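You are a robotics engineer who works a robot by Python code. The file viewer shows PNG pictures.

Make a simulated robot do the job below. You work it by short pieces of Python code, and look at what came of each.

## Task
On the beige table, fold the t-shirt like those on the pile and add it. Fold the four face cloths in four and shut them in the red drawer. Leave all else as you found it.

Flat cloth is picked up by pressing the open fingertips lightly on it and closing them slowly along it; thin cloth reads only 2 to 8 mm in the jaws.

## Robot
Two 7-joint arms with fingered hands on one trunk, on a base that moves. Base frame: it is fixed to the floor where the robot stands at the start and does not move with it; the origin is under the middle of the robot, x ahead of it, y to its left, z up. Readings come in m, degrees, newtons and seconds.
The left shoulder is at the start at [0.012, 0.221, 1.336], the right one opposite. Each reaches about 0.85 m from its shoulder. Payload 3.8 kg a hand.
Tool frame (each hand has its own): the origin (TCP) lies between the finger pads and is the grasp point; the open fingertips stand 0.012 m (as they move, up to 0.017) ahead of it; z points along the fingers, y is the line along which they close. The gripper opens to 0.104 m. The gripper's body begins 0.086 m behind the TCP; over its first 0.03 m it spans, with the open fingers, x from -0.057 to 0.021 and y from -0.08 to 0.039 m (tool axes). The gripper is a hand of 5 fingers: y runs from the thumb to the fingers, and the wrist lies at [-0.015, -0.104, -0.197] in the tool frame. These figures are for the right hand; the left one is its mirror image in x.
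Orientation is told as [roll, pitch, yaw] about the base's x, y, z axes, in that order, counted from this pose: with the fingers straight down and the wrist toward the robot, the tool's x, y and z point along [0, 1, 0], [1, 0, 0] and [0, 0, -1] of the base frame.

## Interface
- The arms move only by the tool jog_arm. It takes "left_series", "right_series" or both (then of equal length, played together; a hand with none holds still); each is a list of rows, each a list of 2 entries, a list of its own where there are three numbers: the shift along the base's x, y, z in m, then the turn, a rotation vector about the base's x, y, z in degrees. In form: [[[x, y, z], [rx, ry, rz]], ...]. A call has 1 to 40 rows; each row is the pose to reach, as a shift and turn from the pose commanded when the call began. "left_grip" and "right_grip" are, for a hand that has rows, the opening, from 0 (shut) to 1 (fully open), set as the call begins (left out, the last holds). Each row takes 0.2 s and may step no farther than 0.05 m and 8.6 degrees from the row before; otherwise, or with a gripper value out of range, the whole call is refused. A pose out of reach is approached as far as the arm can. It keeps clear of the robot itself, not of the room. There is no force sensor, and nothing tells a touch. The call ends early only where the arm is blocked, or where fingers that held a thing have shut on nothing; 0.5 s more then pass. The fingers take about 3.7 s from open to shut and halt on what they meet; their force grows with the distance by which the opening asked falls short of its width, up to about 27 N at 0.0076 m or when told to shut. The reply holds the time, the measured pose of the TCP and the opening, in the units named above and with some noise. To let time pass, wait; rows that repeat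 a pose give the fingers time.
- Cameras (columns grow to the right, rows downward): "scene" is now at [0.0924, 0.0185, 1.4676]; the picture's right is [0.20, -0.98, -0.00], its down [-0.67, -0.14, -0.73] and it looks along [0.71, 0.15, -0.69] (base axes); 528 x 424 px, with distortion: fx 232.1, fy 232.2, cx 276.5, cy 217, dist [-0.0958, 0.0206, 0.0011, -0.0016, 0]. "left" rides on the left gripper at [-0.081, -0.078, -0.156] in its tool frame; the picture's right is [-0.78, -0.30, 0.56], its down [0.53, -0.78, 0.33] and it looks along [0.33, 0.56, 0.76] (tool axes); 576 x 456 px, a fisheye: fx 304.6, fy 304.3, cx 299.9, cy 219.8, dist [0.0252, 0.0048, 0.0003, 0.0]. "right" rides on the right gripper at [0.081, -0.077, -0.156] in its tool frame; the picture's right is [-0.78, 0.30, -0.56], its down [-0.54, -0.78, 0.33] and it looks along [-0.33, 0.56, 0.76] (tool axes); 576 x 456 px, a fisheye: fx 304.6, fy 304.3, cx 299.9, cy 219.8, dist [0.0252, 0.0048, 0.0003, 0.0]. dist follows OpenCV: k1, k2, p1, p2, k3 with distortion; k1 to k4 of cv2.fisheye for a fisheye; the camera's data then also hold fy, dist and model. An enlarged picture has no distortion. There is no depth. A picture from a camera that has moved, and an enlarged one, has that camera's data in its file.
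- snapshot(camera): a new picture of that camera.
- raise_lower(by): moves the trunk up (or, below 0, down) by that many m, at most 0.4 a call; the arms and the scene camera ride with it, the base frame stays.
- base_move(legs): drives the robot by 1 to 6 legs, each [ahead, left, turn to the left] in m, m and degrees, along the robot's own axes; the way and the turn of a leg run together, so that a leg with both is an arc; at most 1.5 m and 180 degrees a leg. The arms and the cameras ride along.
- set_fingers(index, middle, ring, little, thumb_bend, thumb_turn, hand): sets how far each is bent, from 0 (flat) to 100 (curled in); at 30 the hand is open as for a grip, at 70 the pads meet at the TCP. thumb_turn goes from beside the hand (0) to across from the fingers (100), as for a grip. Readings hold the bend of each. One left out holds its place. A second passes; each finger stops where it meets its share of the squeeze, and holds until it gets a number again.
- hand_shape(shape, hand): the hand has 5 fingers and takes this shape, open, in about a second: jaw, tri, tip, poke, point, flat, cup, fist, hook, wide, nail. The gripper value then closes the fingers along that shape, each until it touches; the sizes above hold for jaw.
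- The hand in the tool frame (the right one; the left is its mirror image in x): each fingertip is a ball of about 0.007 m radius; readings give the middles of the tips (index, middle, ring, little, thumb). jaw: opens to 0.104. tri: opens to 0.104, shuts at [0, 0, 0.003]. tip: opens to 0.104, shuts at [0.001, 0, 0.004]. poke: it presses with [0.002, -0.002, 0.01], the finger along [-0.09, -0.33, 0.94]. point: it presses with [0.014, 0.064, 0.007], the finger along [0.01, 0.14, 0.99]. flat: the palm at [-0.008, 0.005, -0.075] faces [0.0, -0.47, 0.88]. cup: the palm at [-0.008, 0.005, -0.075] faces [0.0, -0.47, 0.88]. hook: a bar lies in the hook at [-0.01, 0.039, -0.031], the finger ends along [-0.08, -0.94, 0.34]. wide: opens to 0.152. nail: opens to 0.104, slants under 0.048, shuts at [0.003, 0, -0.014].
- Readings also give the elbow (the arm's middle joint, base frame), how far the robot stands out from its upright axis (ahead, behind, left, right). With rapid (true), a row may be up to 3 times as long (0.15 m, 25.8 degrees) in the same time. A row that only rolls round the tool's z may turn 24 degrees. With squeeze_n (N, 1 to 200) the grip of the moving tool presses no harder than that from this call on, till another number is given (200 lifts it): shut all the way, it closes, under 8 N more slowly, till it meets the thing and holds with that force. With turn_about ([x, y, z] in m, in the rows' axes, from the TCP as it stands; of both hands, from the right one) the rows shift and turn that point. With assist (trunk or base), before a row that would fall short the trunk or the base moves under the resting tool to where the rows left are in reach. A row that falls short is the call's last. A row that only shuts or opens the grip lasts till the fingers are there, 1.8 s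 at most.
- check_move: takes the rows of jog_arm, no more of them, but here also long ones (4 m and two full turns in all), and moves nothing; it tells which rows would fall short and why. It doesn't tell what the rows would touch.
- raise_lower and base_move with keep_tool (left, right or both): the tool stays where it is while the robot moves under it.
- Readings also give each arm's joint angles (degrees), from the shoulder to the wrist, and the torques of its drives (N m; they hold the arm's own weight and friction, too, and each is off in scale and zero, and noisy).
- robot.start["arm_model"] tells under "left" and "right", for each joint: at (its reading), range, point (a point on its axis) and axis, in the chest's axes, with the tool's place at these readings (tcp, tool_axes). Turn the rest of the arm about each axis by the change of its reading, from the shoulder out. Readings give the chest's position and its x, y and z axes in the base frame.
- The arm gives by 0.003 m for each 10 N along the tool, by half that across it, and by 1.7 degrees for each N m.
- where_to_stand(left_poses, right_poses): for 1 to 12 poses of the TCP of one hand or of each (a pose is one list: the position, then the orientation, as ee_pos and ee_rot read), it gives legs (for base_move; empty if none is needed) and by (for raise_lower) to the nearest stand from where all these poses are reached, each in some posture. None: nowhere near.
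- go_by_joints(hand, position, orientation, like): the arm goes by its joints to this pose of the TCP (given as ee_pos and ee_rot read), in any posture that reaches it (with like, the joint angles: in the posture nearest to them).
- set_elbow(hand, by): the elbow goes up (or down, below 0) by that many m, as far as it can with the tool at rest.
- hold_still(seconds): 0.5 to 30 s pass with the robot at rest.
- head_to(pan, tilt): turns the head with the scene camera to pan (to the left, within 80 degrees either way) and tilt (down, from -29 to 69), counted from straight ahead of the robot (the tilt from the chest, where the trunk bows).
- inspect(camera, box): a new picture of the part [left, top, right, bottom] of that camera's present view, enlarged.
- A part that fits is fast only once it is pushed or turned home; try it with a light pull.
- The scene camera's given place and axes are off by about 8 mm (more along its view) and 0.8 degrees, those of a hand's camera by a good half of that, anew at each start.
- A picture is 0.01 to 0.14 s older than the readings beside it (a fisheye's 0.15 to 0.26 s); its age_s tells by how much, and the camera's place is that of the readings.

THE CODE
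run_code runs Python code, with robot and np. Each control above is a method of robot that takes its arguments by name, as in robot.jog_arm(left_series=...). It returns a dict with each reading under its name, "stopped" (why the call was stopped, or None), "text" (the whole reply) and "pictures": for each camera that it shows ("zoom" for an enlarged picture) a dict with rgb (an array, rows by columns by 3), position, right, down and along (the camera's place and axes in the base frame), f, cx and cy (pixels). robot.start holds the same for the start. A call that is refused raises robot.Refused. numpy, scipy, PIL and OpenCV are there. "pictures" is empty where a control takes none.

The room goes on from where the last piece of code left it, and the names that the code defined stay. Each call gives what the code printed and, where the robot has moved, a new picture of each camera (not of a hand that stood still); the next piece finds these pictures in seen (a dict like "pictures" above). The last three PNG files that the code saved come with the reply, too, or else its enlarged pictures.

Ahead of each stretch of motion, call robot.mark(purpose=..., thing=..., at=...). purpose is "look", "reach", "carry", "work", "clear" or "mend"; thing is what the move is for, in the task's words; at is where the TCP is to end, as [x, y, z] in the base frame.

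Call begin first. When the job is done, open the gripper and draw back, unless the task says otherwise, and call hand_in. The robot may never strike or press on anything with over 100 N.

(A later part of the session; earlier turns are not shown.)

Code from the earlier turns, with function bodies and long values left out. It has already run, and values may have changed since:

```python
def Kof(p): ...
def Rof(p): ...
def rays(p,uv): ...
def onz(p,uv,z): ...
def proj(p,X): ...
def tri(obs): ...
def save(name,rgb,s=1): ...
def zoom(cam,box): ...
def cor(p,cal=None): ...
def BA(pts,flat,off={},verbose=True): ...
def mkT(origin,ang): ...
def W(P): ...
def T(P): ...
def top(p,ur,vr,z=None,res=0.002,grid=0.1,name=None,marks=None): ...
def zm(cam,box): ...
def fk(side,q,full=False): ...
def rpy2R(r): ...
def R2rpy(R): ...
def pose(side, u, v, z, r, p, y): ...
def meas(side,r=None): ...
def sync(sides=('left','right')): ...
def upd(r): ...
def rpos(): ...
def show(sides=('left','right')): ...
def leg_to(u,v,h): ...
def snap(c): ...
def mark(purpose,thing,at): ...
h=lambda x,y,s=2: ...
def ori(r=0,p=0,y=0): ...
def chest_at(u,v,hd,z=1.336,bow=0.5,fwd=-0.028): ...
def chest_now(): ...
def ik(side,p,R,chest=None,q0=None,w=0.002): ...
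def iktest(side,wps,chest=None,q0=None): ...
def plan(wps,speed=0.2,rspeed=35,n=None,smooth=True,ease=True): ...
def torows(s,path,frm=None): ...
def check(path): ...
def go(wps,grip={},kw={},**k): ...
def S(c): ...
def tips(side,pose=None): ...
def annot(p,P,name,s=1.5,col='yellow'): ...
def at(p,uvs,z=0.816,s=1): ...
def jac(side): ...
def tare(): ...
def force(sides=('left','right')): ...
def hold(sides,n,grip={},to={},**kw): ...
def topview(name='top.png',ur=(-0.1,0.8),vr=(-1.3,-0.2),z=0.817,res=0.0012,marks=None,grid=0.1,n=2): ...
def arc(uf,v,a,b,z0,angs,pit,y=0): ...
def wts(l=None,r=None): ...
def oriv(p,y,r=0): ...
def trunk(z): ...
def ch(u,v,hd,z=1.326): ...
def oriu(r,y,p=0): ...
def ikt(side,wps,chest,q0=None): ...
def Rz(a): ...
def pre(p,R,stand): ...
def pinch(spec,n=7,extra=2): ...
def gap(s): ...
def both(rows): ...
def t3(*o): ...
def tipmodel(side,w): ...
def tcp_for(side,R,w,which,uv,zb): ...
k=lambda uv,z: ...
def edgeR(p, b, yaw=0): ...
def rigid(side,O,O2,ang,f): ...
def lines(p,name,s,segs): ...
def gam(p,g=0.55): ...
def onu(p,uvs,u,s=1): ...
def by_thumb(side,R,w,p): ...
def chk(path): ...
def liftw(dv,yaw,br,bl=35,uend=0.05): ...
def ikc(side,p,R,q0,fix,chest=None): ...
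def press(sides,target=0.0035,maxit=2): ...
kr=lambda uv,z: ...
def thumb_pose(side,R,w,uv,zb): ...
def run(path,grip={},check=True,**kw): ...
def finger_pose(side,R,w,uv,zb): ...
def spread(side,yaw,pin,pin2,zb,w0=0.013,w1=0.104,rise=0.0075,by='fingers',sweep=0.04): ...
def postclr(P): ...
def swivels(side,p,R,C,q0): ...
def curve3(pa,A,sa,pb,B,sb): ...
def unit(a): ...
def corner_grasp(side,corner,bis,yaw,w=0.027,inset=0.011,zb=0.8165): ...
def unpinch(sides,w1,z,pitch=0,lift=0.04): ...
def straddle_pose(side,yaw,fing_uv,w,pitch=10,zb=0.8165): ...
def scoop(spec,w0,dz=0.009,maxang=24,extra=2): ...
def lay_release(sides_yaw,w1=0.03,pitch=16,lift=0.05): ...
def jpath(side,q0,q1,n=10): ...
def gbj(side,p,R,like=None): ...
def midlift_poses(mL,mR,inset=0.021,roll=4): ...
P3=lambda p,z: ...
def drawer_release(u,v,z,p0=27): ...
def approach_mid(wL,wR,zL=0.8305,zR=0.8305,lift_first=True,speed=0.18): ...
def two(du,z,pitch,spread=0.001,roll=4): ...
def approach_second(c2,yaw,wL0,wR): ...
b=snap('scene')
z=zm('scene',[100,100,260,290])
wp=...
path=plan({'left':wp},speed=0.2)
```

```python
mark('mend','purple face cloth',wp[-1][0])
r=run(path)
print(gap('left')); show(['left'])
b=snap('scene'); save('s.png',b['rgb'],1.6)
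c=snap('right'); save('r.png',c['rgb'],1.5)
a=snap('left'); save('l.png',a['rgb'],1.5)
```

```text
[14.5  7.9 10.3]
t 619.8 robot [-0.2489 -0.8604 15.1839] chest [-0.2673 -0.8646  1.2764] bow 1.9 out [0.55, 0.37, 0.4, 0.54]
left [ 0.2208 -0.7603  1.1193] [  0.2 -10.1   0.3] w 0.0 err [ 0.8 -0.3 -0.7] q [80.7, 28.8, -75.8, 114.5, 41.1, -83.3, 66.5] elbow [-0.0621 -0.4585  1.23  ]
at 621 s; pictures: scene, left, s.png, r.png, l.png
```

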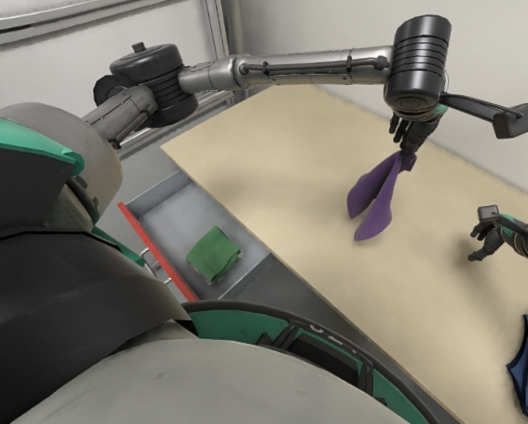

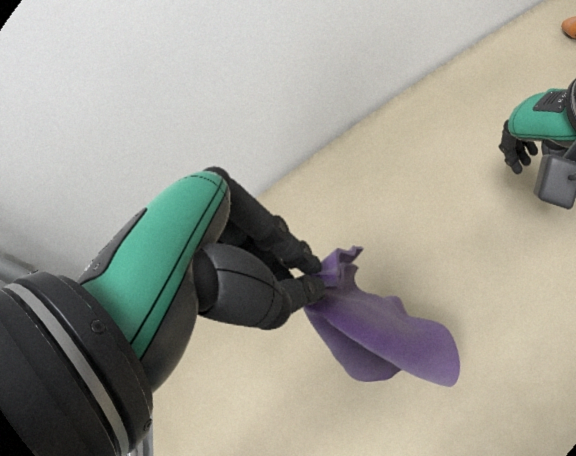

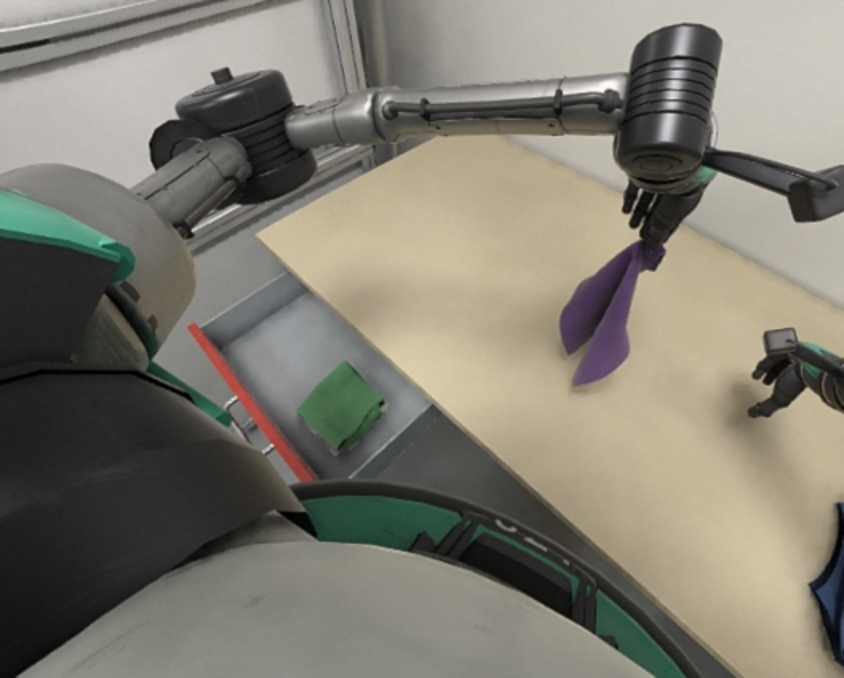

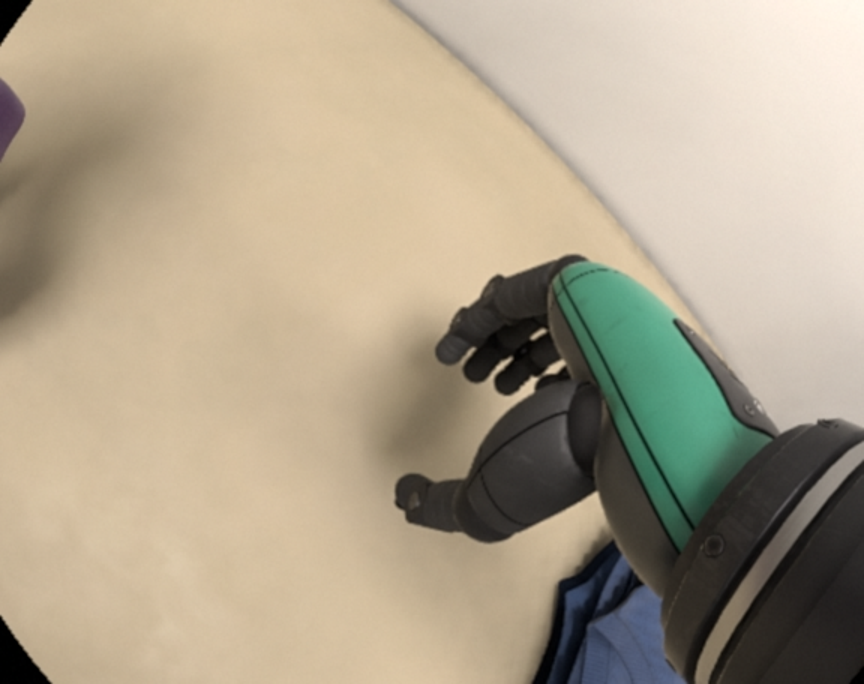

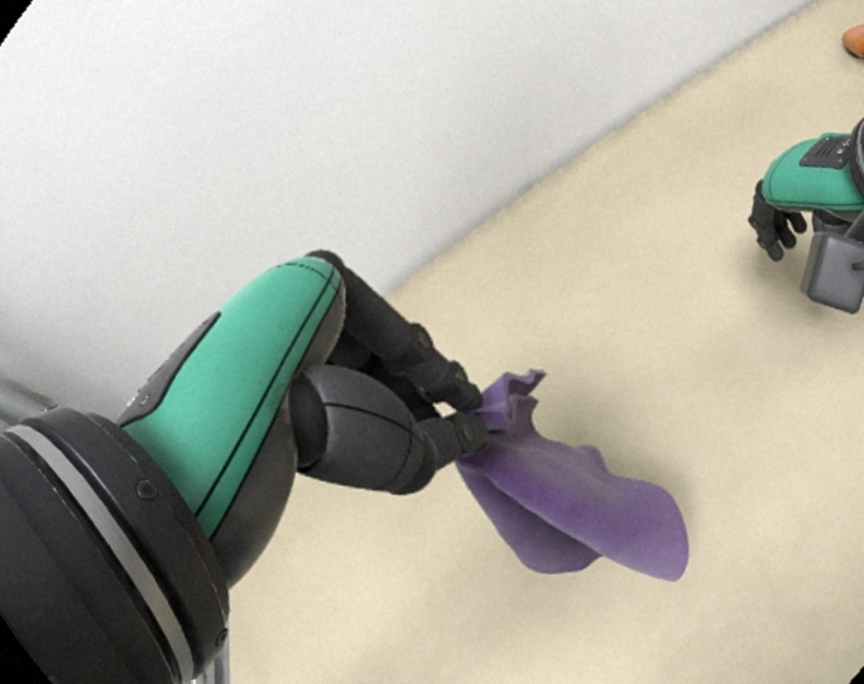

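```python
z=zm('scene',[330,135,440,255]); save('z.png',gam(z,0.7) if False else (255*(z['rgb']/255.)**0.7).astype(np.uint8),2)
z2=zm('left',[280,220,480,400]); save('z2.png',z2['rgb'],1.5)
```

```text
at 624 s; pictures: z.png, z2.png
```

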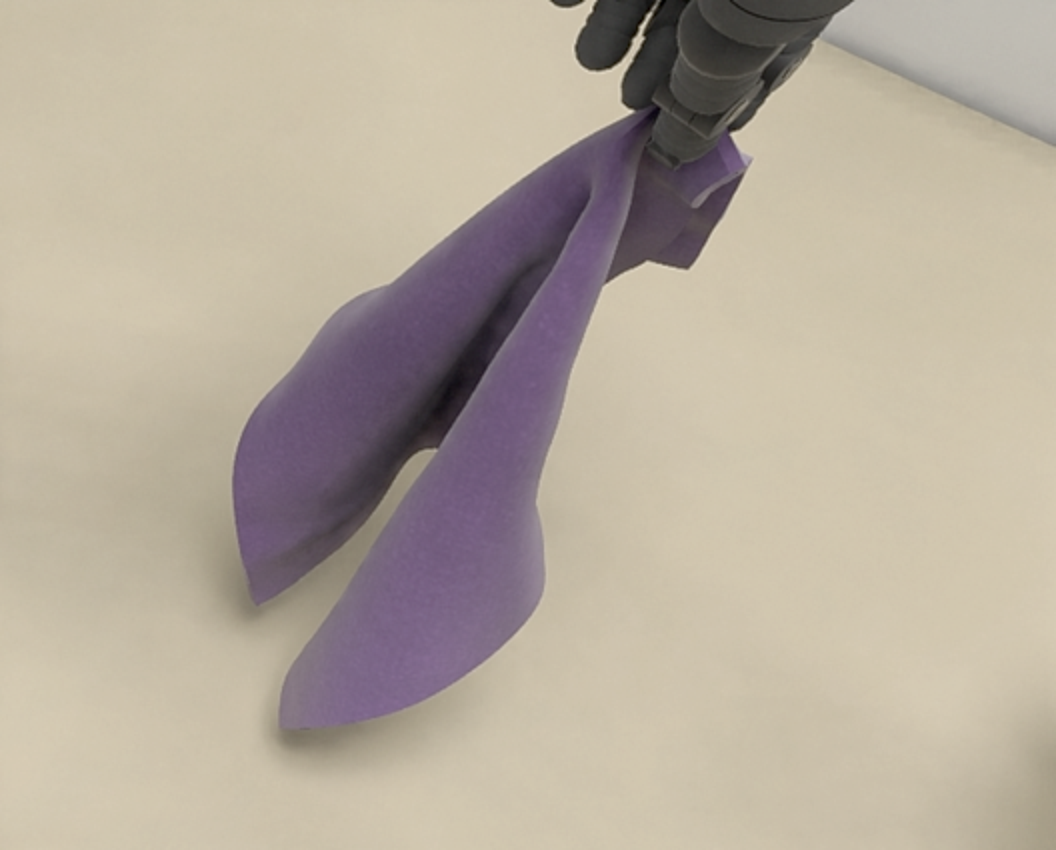

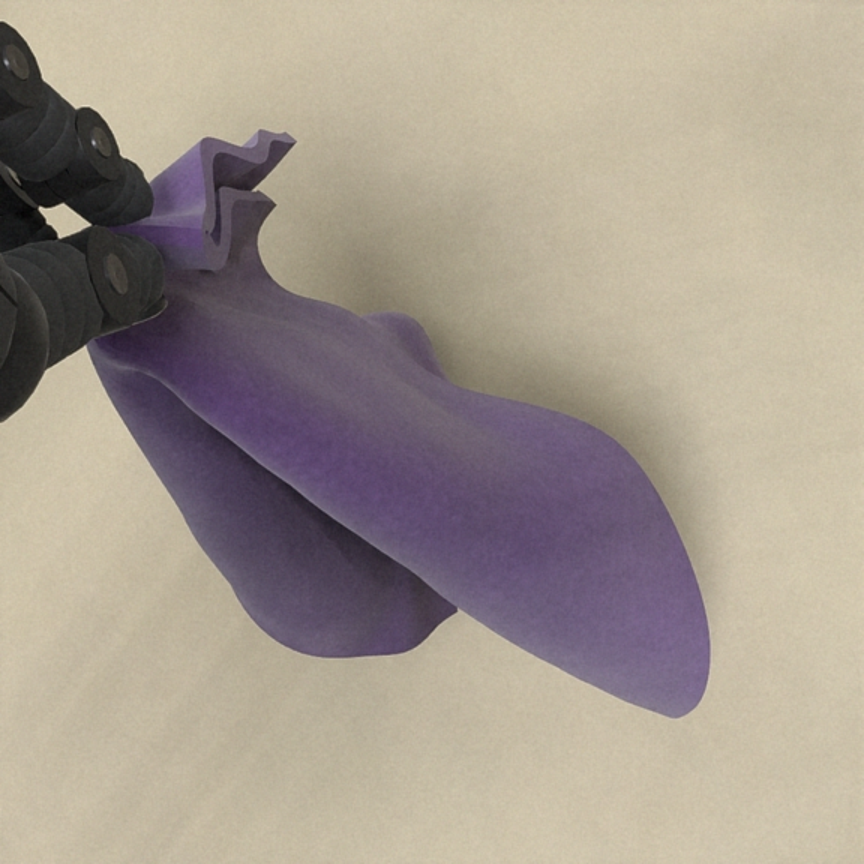

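```python
wp=[(np.array([0.21,-0.775,1.09]),ori(-3,-9,0)),(np.array([0.21,-0.735,1.035]),ori(-10,-7,0)),(np.array([0.21,-0.66,0.955]),ori(-19,-4,0)),(np.array([0.21,-0.57,0.885]),ori(-27,-1,0)),(np.array([0.21,-0.49,0.855]),ori(-30,0,0))]
path=plan({'left':wp},speed=0.13); print(len(path['left']),chk(path))
mark('mend','purple face cloth',wp[-1][0])
r=run(path)
print(gap('left')); show(['left'])
topview(ur=(0.0,0.42),vr=(-0.9,-0.35),res=0.0006,grid=0.05)
a=snap('left'); save('l.png',a['rgb'],1.5)
```

```text
17 ['every row is in reach']
[14.5  6.8 10.3]
t 631.3 robot [-0.2489 -0.8604 15.1839] chest [-0.2673 -0.8646  1.2767] bow 1.9 out [0.6, 0.37, 0.5, 0.54]
left [ 0.2117 -0.4906  0.8542] [-29.8   0.1   0.3] w 0.0 err [ 1.7 -0.6 -0.8] q [49.5, 52.3, -69.9, 71.3, 111.6, -33.7, -14.6] elbow [-0.1959 -0.3926  1.1479]
at 631 s; pictures: scene, left, top.png, l.png
```

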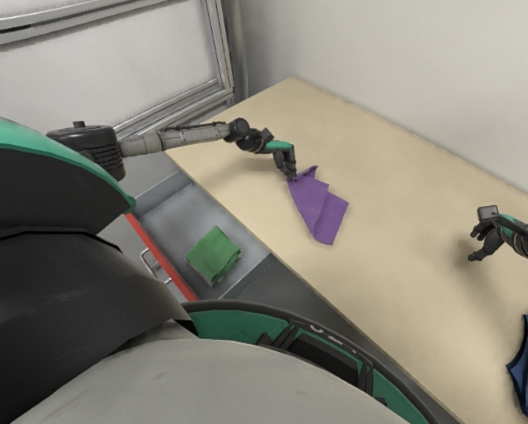

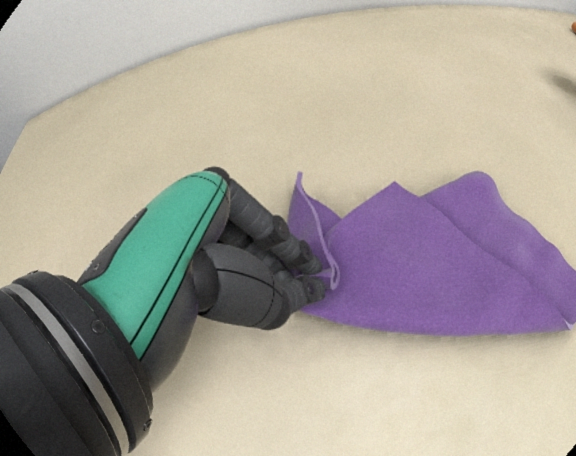

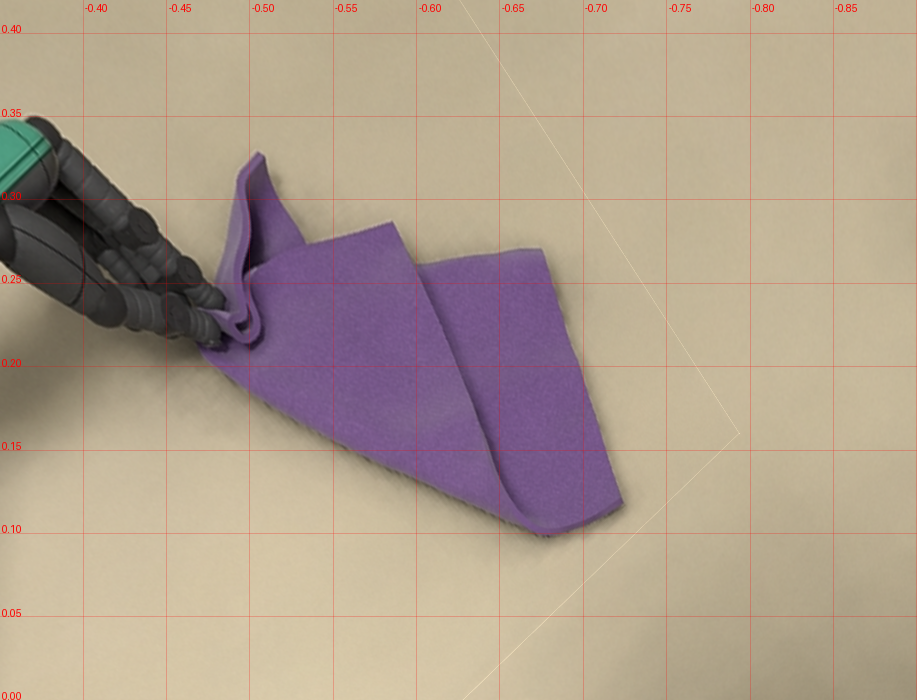

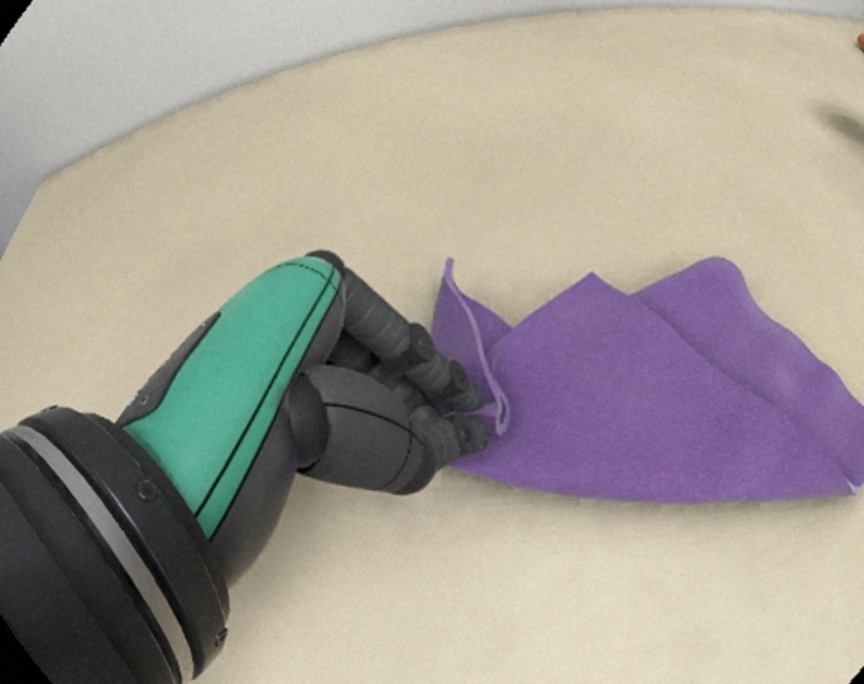

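```python
wL=[(np.array([0.21,-0.488,0.853]),ori(-29,0,0)),(np.array([0.21,-0.486,0.853]),ori(-27,0,0)),(np.array([0.21,-0.483,0.854]),ori(-25,0,0)),(np.array([0.21,-0.478,0.857]),ori(-23,0,0)),(np.array([0.21,-0.47,0.866]),ori(-19,0,-1)),(np.array([0.215,-0.462,0.884]),ori(-14,1,-3)),(np.array([0.222,-0.462,0.905]),ori(-8,2,-6)),(np.array([0.23,-0.47,0.92]),ori(-4,4,-10))]
wR=plan({'right':[(np.array([0.24,-0.92,0.925]),ori(0,-1,13)),(np.array([0.18,-0.84,0.91]),ori(0,-3,17))]},n=8)['right']
path={'left':wL,'right':wR}; print(len(wL),len(wR),chk(path))
mark('mend','purple face cloth',wL[-1][0])
r=run(path,grip={'left':0.36,'right':0.39})
topview(ur=(0.0,0.42),vr=(-0.9,-0.35),res=0.0006,grid=0.05)
a=snap('left'); save('l.png',a['rgb'],1.5)
c=snap('right'); save('r.png',c['rgb'],1.5)
```

```text
8 8 ['every row is in reach']
at 634 s; pictures: scene, right, left, top.png, l.png, r.png
```

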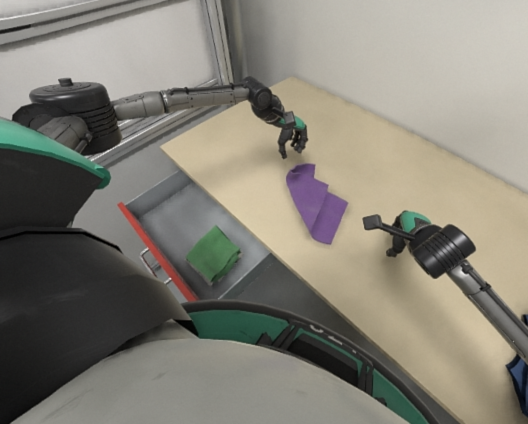

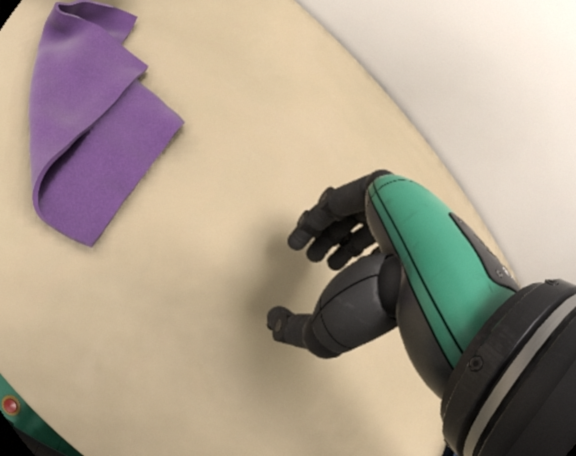

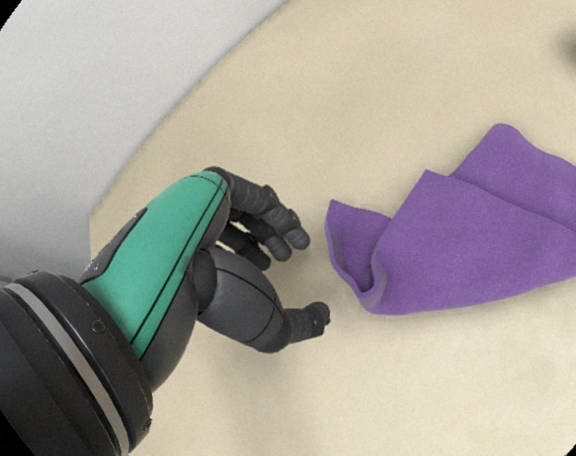

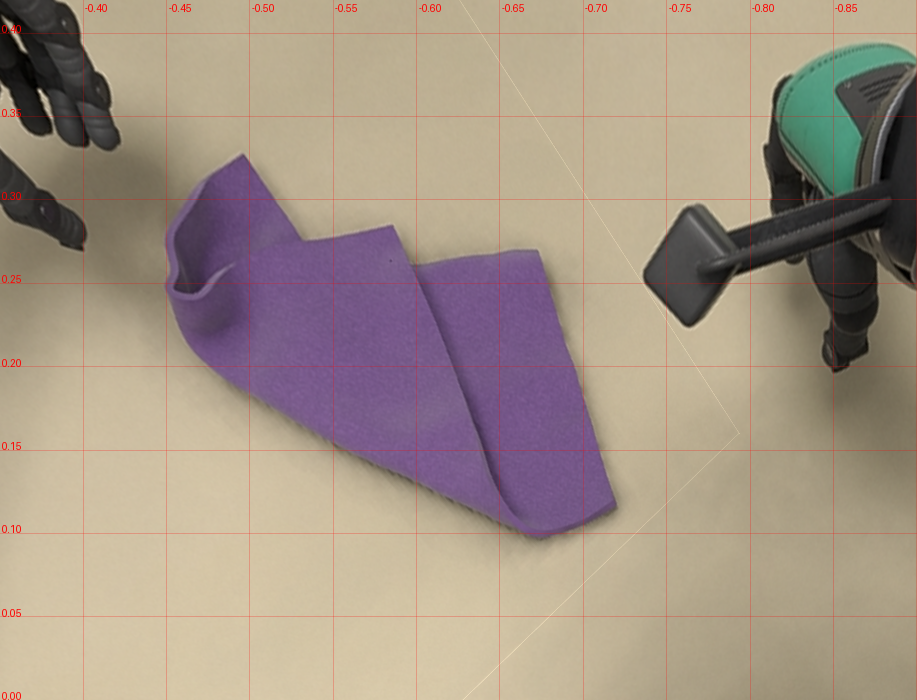

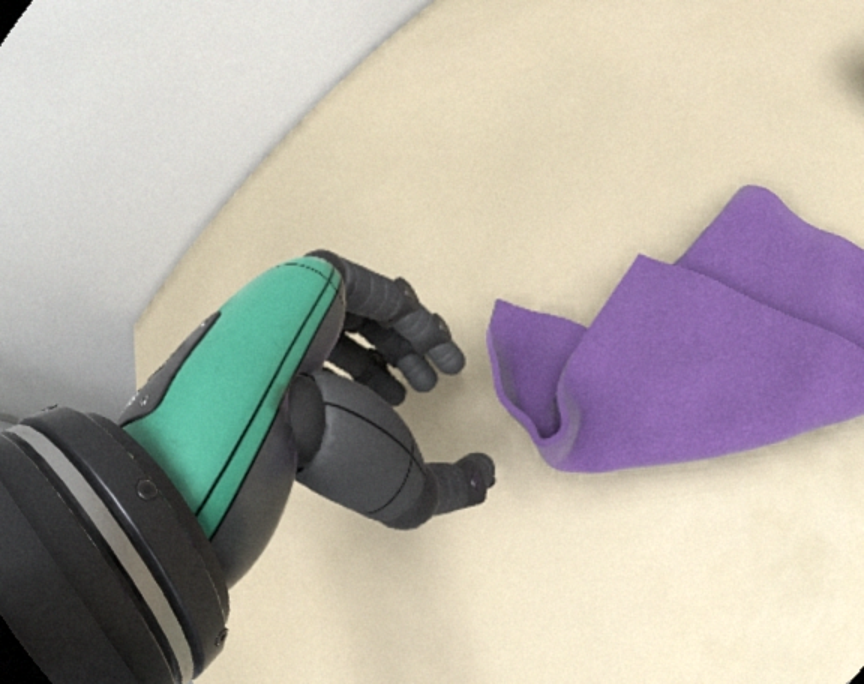

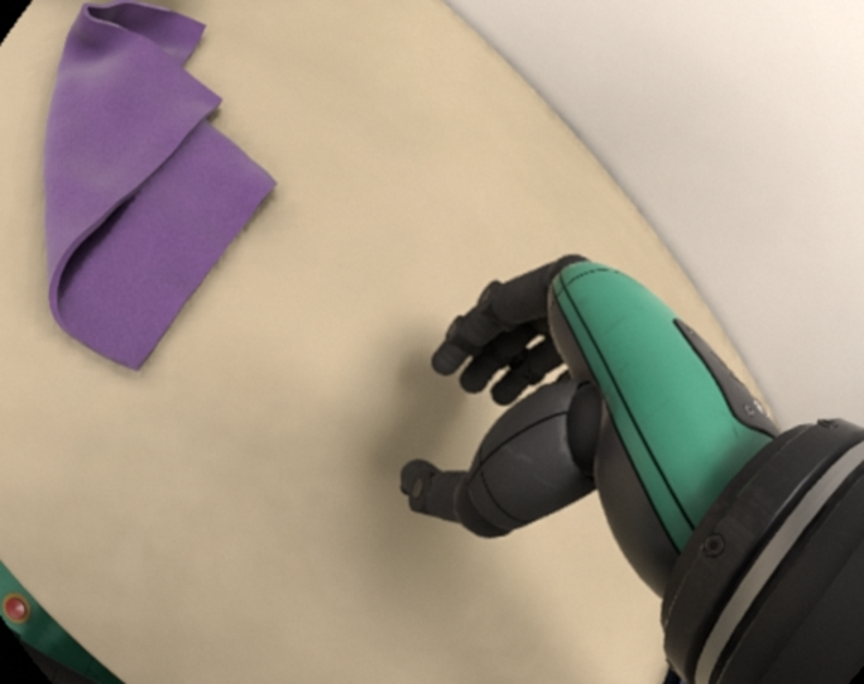

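```python
zr=zm('right',[10,0,210,260]); save('zr.png',zr['rgb'],1.6)
zl=zm('left',[300,110,540,330]); save('zl.png',zl['rgb'],1.5)
zs=zm('scene',[275,155,360,250]); save('zs.png',zs['rgb'],1.8)
print('N1',t3((a,639,255,1.5),(c,221,100,1.5)))
print('N2',t3((a,498,299,1.5),(c,205,26,1.5)))
print('fold',t3((a,750,185,1.5),(c,276,184,1.5)))
print('F1',at(c,[(139,368)],0.815,1.5))
```

```text
N1 (array([ 0.2737, -0.5926,  0.8316]), [0.0003, 0.0003])
N2 (array([ 0.3138, -0.5074,  0.834 ]), [0.0007, 0.0007])
fold (array([ 0.2583, -0.6772,  0.8327]), [0.0002, 0.0002])
F1 [[ 0.1195 -0.7185  0.815 ]]
at 634 s; pictures: zr.png, zl.png, zs.png
```

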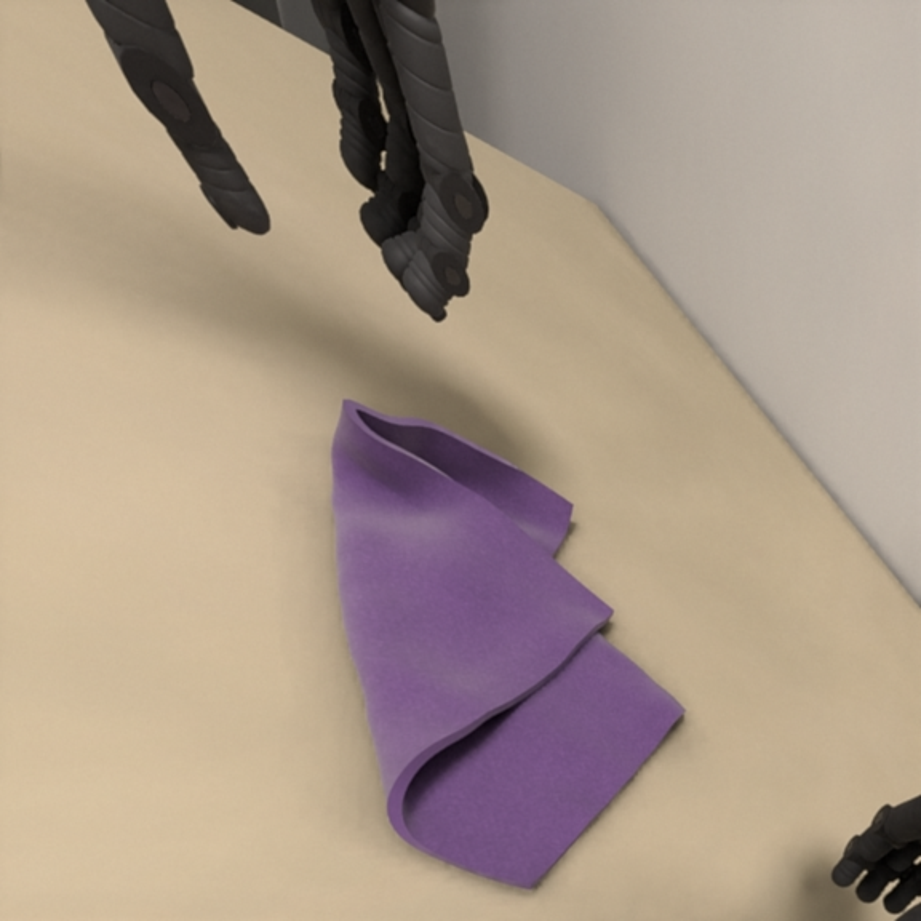

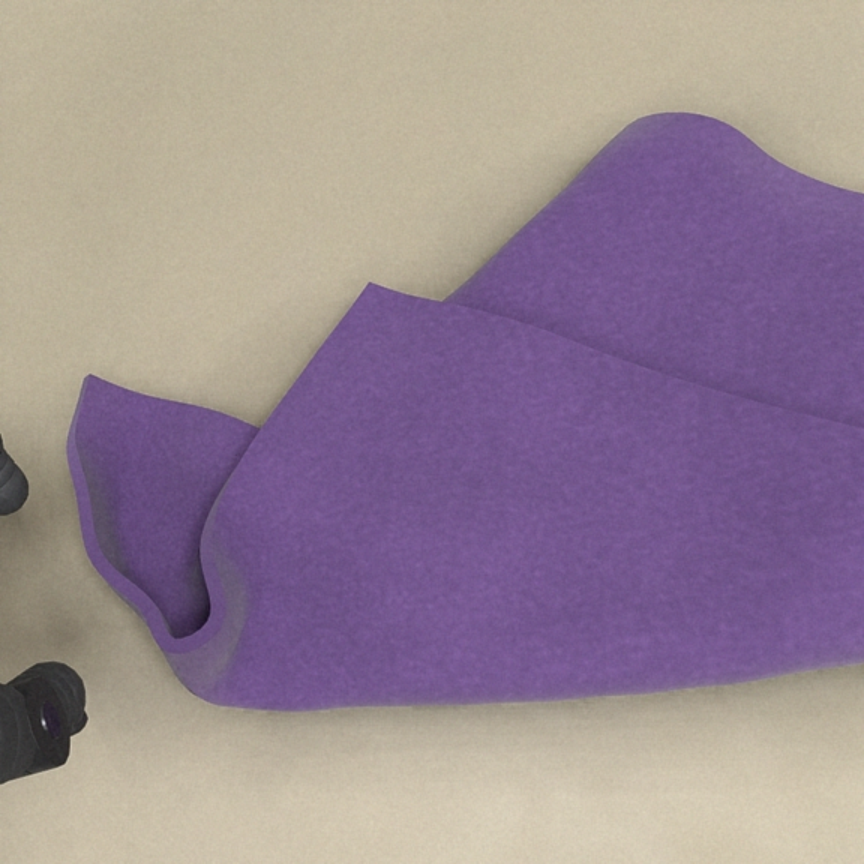

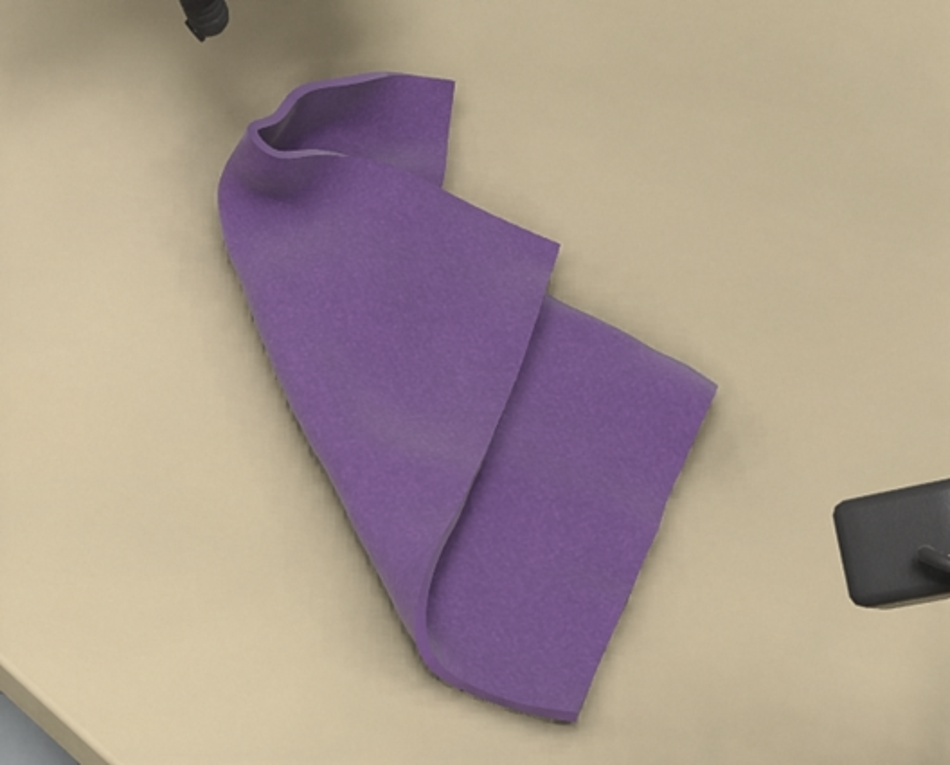

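```python
RLc=ori(0,35,-10); RRc=ori(0,-4,20)
yL=np.array([np.cos(np.radians(-10)),np.sin(np.radians(-10)),0])
fL=np.array([0.266,-0.587,0.8240])  # finger line point on thumb axis
pLc=fL-RLc@np.array([0,0.022,0.004])
pRc=np.array(by_thumb('right',RRc,0.04,np.array([0.103,-0.709,0.8205])))
print(pLc,pRc)
print(np.round(pLc+(RLc@np.array(tipmodel('left',0.03)).T).T,4)); print(np.round(pRc+(RRc@np.array(tipmodel('right',0.04)).T).T,4))
wL=[(np.array([0.26,-0.53,0.905]),ori(-1,15,-10)),(pLc+0.03*yL+[0,0,0.03],ori(0,30,-10)),(pLc+0.026*yL+[0,0,0.004],RLc),(pLc+0.012*yL,RLc),(pLc,RLc)]
wR=[(np.array([0.155,-0.78,0.895]),ori(0,-3,19)),(pRc+[0.002,-0.012,0.045],RRc),(pRc+[0,0,0.02],RRc),(pRc+[0,0,0.006],RRc),(pRc,RRc)]
path=plan({'left':wL,'right':wR},speed=0.1,rspeed=30); print(len(path['left']),chk(path))
for (a_,Ra),(b_,_) in zip(path['left'],path['right']): print(np.round(a_,3),round(np.degrees(np.arcsin(-Ra[2,1]))),np.round(b_,3))
```

```text
[ 0.2505 -0.5843  0.8399] [ 0.1291 -0.6995  0.8254]
[[ 0.265  -0.5929  0.824 ]
 [ 0.2679 -0.5762  0.824 ]
 [ 0.2738 -0.5605  0.8267]
 [ 0.2847 -0.5466  0.8368]
 [ 0.2303 -0.5807  0.8506]]
[[ 0.1526 -0.6846  0.8233]
 [ 0.1584 -0.7005  0.8233]
 [ 0.1647 -0.7158  0.8274]
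 [ 0.1701 -0.7303  0.8404]
 [ 0.103  -0.709   0.8205]]
11 ['left hand would fall short: row 9 (row 9: the arm is stretched; short by 0.009 m and 2.0 degrees; another posture of the arm reaches the last pose; wi']
[ 0.235 -0.479  0.919] 6 [ 0.176 -0.831  0.908]
[ 0.245 -0.497  0.915] 9 [ 0.169 -0.814  0.904]
[ 0.253 -0.514  0.91 ] 12 [ 0.161 -0.797  0.9  ]
[ 0.26  -0.531  0.905] 15 [ 0.155 -0.779  0.895]
[ 0.267 -0.55   0.898] 19 [ 0.147 -0.76   0.89 ]
[ 0.274 -0.57   0.89 ] 23 [ 0.14  -0.74   0.884]
[ 0.279 -0.585  0.879] 27 [ 0.134 -0.722  0.877]
[ 0.28  -0.589  0.866] 31 [ 0.131 -0.709  0.868]
[ 0.277 -0.589  0.846] 34 [ 0.129 -0.7    0.849]
[ 0.26  -0.586  0.84 ] 35 [ 0.129 -0.7    0.83 ]
[ 0.251 -0.584  0.84 ] 35 [ 0.129 -0.7    0.825]
at 634 s; pictures: scene
```

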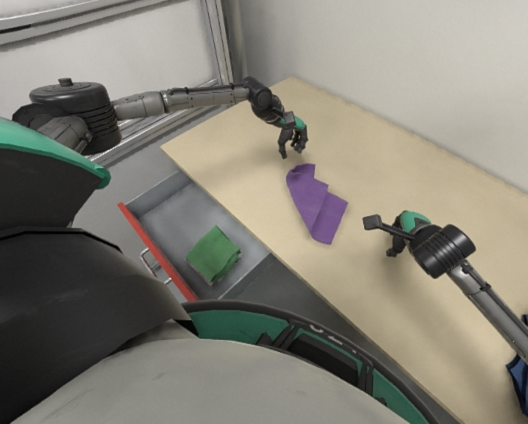

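```python
RLc=ori(0,29,-10)
pLc=fL-RLc@np.array([0,0.022,0.004])
wL=[(np.array([0.255,-0.53,0.905]),ori(-1,13,-10)),(pLc+0.022*yL+[0,0,0.03],ori(0,24,-10)),(pLc+0.021*yL+[0,0,0.004],ori(0,28,-10)),(pLc+0.011*yL,RLc),(pLc,RLc)]
path=plan({'left':wL,'right':wR},speed=0.09,rspeed=30); print(len(path['left']),chk(path))
for (a_,Ra),(b_,_) in zip(path['left'],path['right']): print(np.round(a_,3),round(np.degrees(np.arcsin(-Ra[2,1]))),np.round(b_,3))
mark('mend','purple face cloth',pLc)
r=run(path,grip={'left':0.03/0.104,'right':0.04/0.104})
show(); print(tips('left'),tips('right'))
zl=zm('left',[230,200,410,370]); save('zl.png',zl['rgb'],1.4)
zr=zm('right',[180,200,380,390]); save('zr.png',zr['rgb'],1.4)
```

```text
12 ['every row is in reach']
[ 0.234 -0.479  0.919] 5 [ 0.176 -0.832  0.908]
[ 0.241 -0.495  0.916] 8 [ 0.169 -0.816  0.905]
[ 0.248 -0.511  0.911] 10 [ 0.163 -0.8    0.901]
[ 0.254 -0.526  0.906] 12 [ 0.156 -0.784  0.896]
[ 0.259 -0.542  0.9  ] 15 [ 0.15  -0.767  0.892]
[ 0.264 -0.56   0.893] 18 [ 0.143 -0.749  0.887]
[ 0.268 -0.576  0.885] 20 [ 0.137 -0.732  0.882]
[ 0.27  -0.586  0.874] 23 [ 0.133 -0.718  0.875]
[ 0.271 -0.588  0.861] 25 [ 0.13  -0.707  0.865]
[ 0.27  -0.588  0.843] 28 [ 0.129 -0.7    0.847]
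[ 0.258 -0.586  0.838] 29 [ 0.129 -0.7    0.83 ]
[ 0.249 -0.584  0.838] 29 [ 0.129 -0.7    0.825]
t 636.4 robot [-0.249  -0.8604 15.1839] chest [-0.2691 -0.8652  1.2768] bow 1.8 out [0.64, 0.37, 0.35, 0.34]
left [ 0.249  -0.5848  0.8381] [ 0.4 28.8 -9.7] w 0.0299 err [ 0.1 -0.8 -0.1] q [69.6, 18.3, -88.6, 48.8, 76.0, -64.0, 7.5] elbow [-0.0486 -0.509   1.1681]
right [ 0.1284 -0.6997  0.8309] [ 0.4 -3.9 20. ] w 0.0407 err [-0.6 -0.2  5.5] q [30.0, 16.3, -70.7, 99.1, -5.7, -76.6, 69.1] elbow [-0.0166 -1.0817  1.027 ]
[[ 0.2638 -0.5934  0.8245]
 [ 0.2674 -0.5765  0.8242]
 [ 0.2743 -0.5605  0.8273]
 [ 0.2826 -0.5476  0.8372]
 [ 0.2285 -0.5815  0.8458]] [[ 0.1521 -0.6853  0.8286]
 [ 0.1577 -0.7009  0.8282]
 [ 0.164  -0.7154  0.8323]
 [ 0.171  -0.7304  0.8449]
 [ 0.1029 -0.7102  0.8272]]
at 636 s; pictures: scene, right, left, zl.png, zr.png
```

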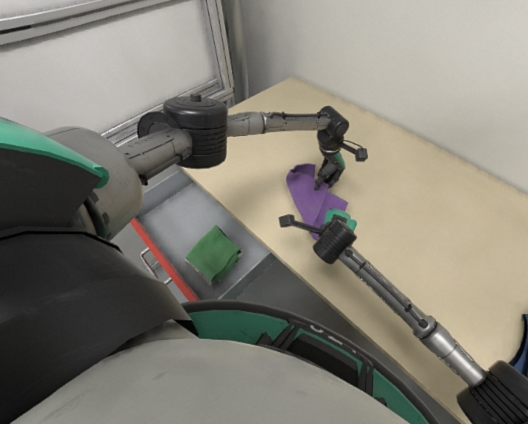

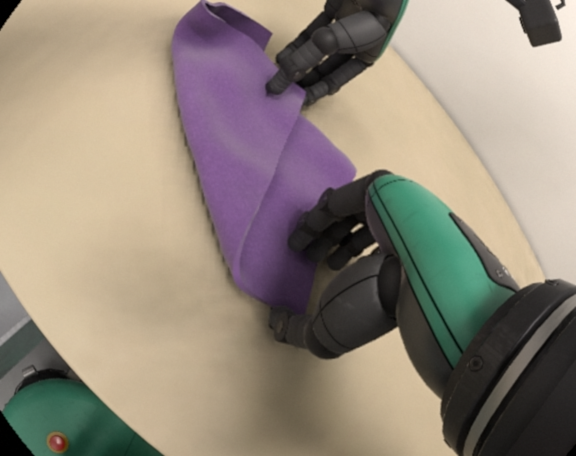

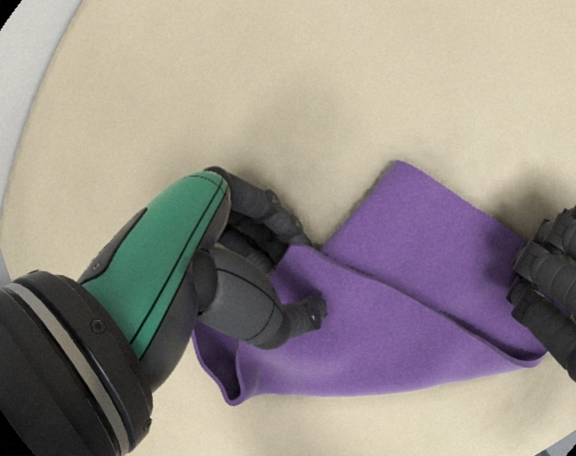

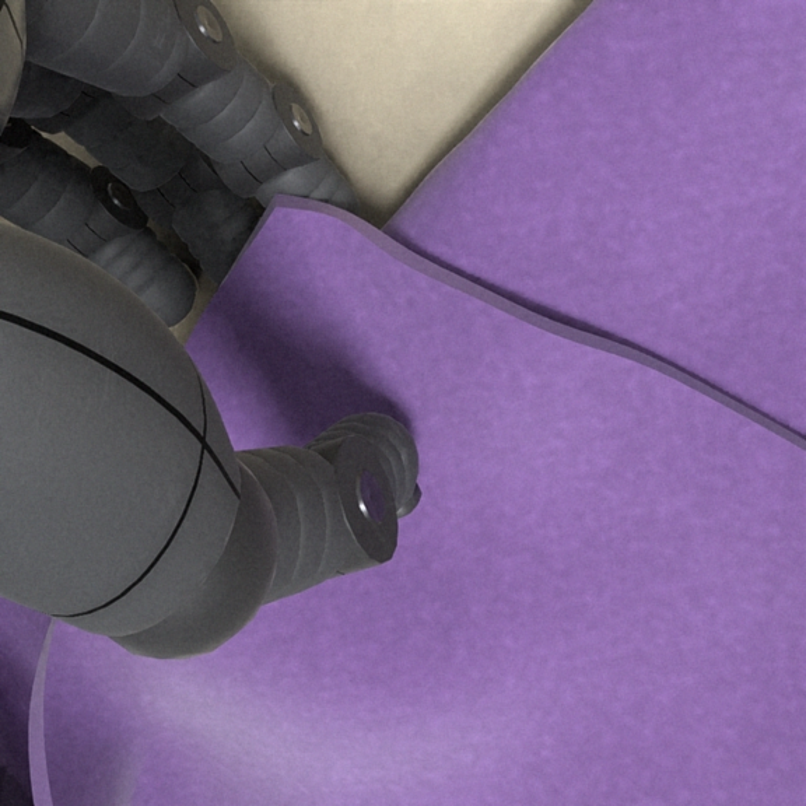

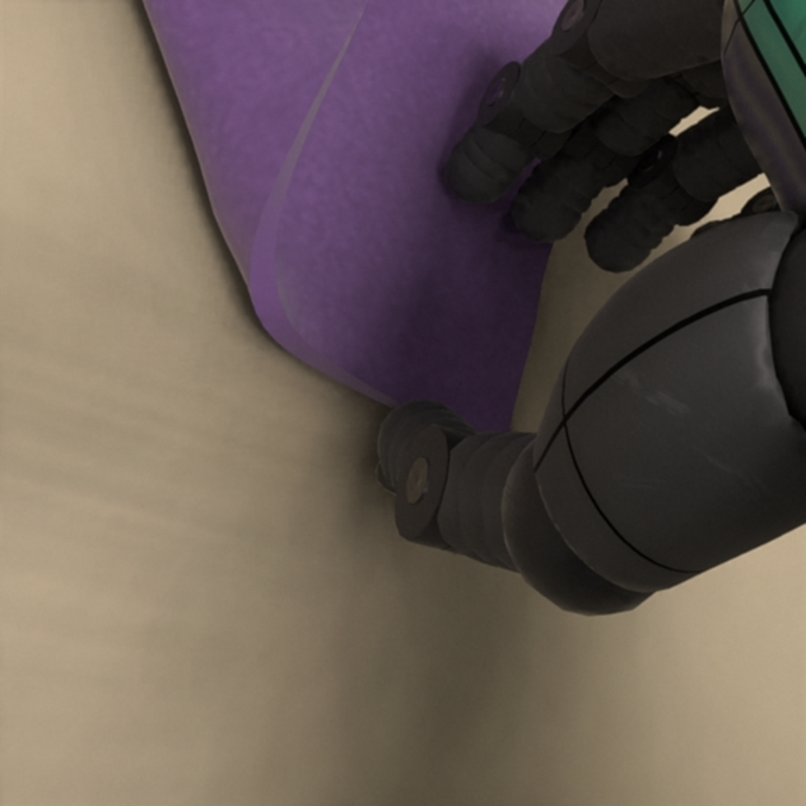

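```python
N=9; pr=[]; pl=[]
for i in range(1,N+1):
    w_=max(0.04-0.0056*(i-0.5),0.002); f=1-w_/0.04
    Rr=ori(0,-6-6*f,20)
    pr.append((np.array(by_thumb('right',Rr,w_,np.array([0.103,-0.709,0.8212+0.002*f]))),Rr))
    g=min(i/5,1); pl.append((pLc+np.array([0.0075*g,-0.001*g,0.006*g]),RLc))
r=run({'left':pl,'right':pr},grip={'left':0.0,'right':0.0})
print(gap('left'),gap('right')); show()
zl=zm('left',[230,200,410,370]); save('zl.png',zl['rgb'],1.4)
zr=zm('right',[180,200,380,390]); save('zr.png',(255*(zr['rgb']/255.)**0.7).astype(np.uint8),1.4)
```

```text
[14.2 13.   9.5] [2.7 8.  4.4]
t 638.7 robot [-0.2489 -0.8604 15.2839] chest [-0.268  -0.8645  1.2768] bow 1.9 out [0.65, 0.37, 0.35, 0.35]
left [ 0.2573 -0.5856  0.8434] [ 0.3 28.9 -9.7] w 0.0 err [ 0.8 -0.6 -0.8] q [70.2, 16.4, -88.0, 45.9, 76.5, -64.7, 6.1] elbow [-0.0441 -0.5173  1.17  ]
right [ 0.1103 -0.705   0.8312] [  0.2 -12.   19.9] w 0.0 err [-0.4  1.2  3.3] q [26.2, 18.6, -74.8, 103.3, -18.6, -76.2, 75.4] elbow [-0.0328 -1.0971  1.018 ]
at 639 s; pictures: scene, right, left, zl.png, zr.png
```

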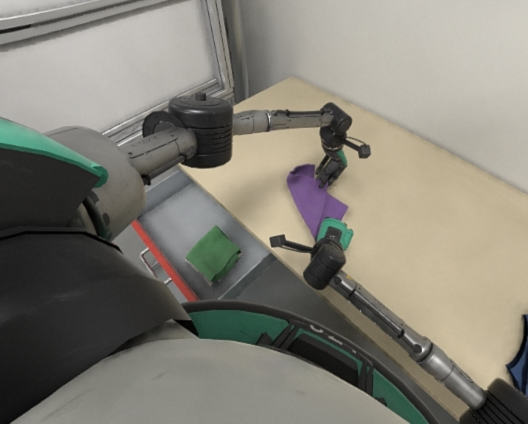

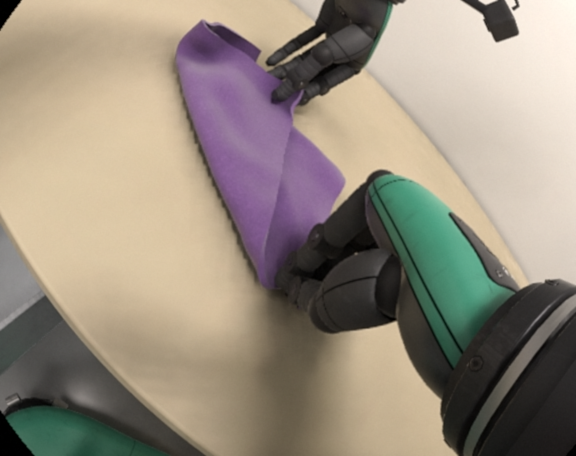

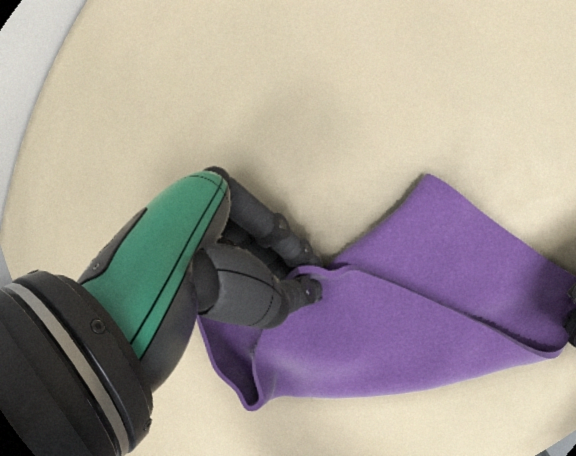

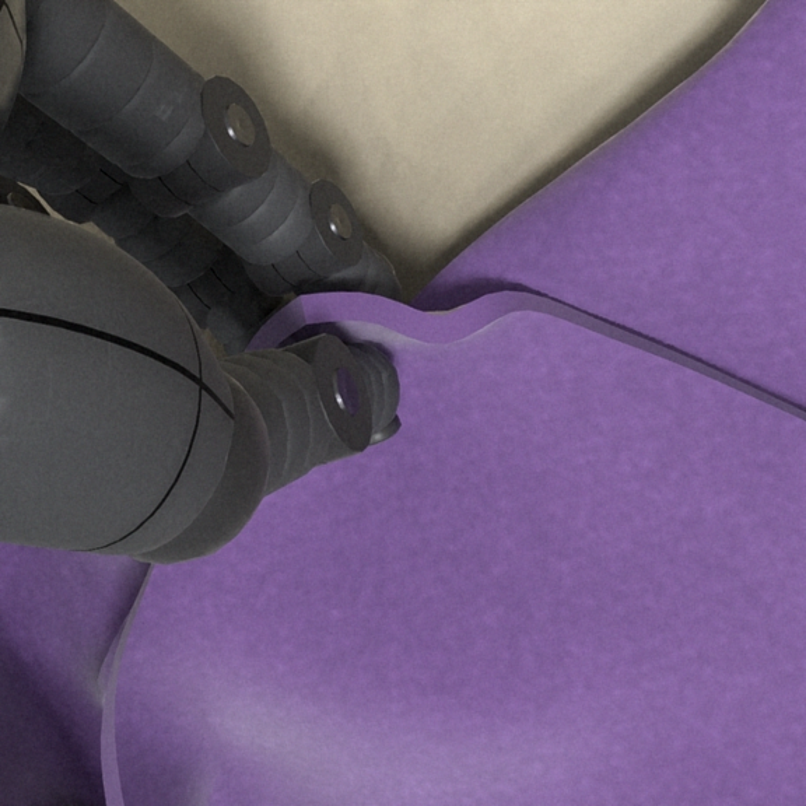

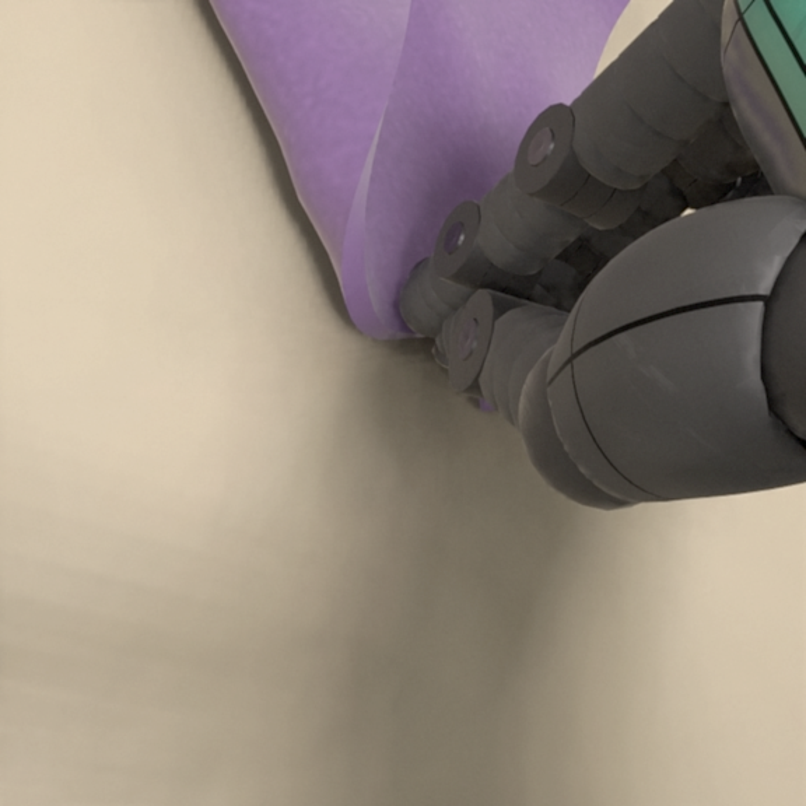

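```python
Rr=ori(0,0,20)
pr=plan({'right':[(np.array([0.112,-0.705,0.845]),ori(0,-9,20)),(np.array([0.128,-0.705,0.855]),Rr)]},n=9)['right']
mark('mend','purple face cloth',pr[-1][0])
r=run({'right':pr},grip={'right':0.48})
c=snap('right'); a=snap('left')
zr=zm('right',[160,130,400,370]); save('zr.png',(255*(zr['rgb']/255.)**0.7).astype(np.uint8),1.4)
im=top([c],(0.03,0.3),(-0.8,-0.5),0.8155,res=0.0004,grid=0.02,name='top.png')
```

```text
at 641 s; pictures: scene, right, zr.png, top.png
```

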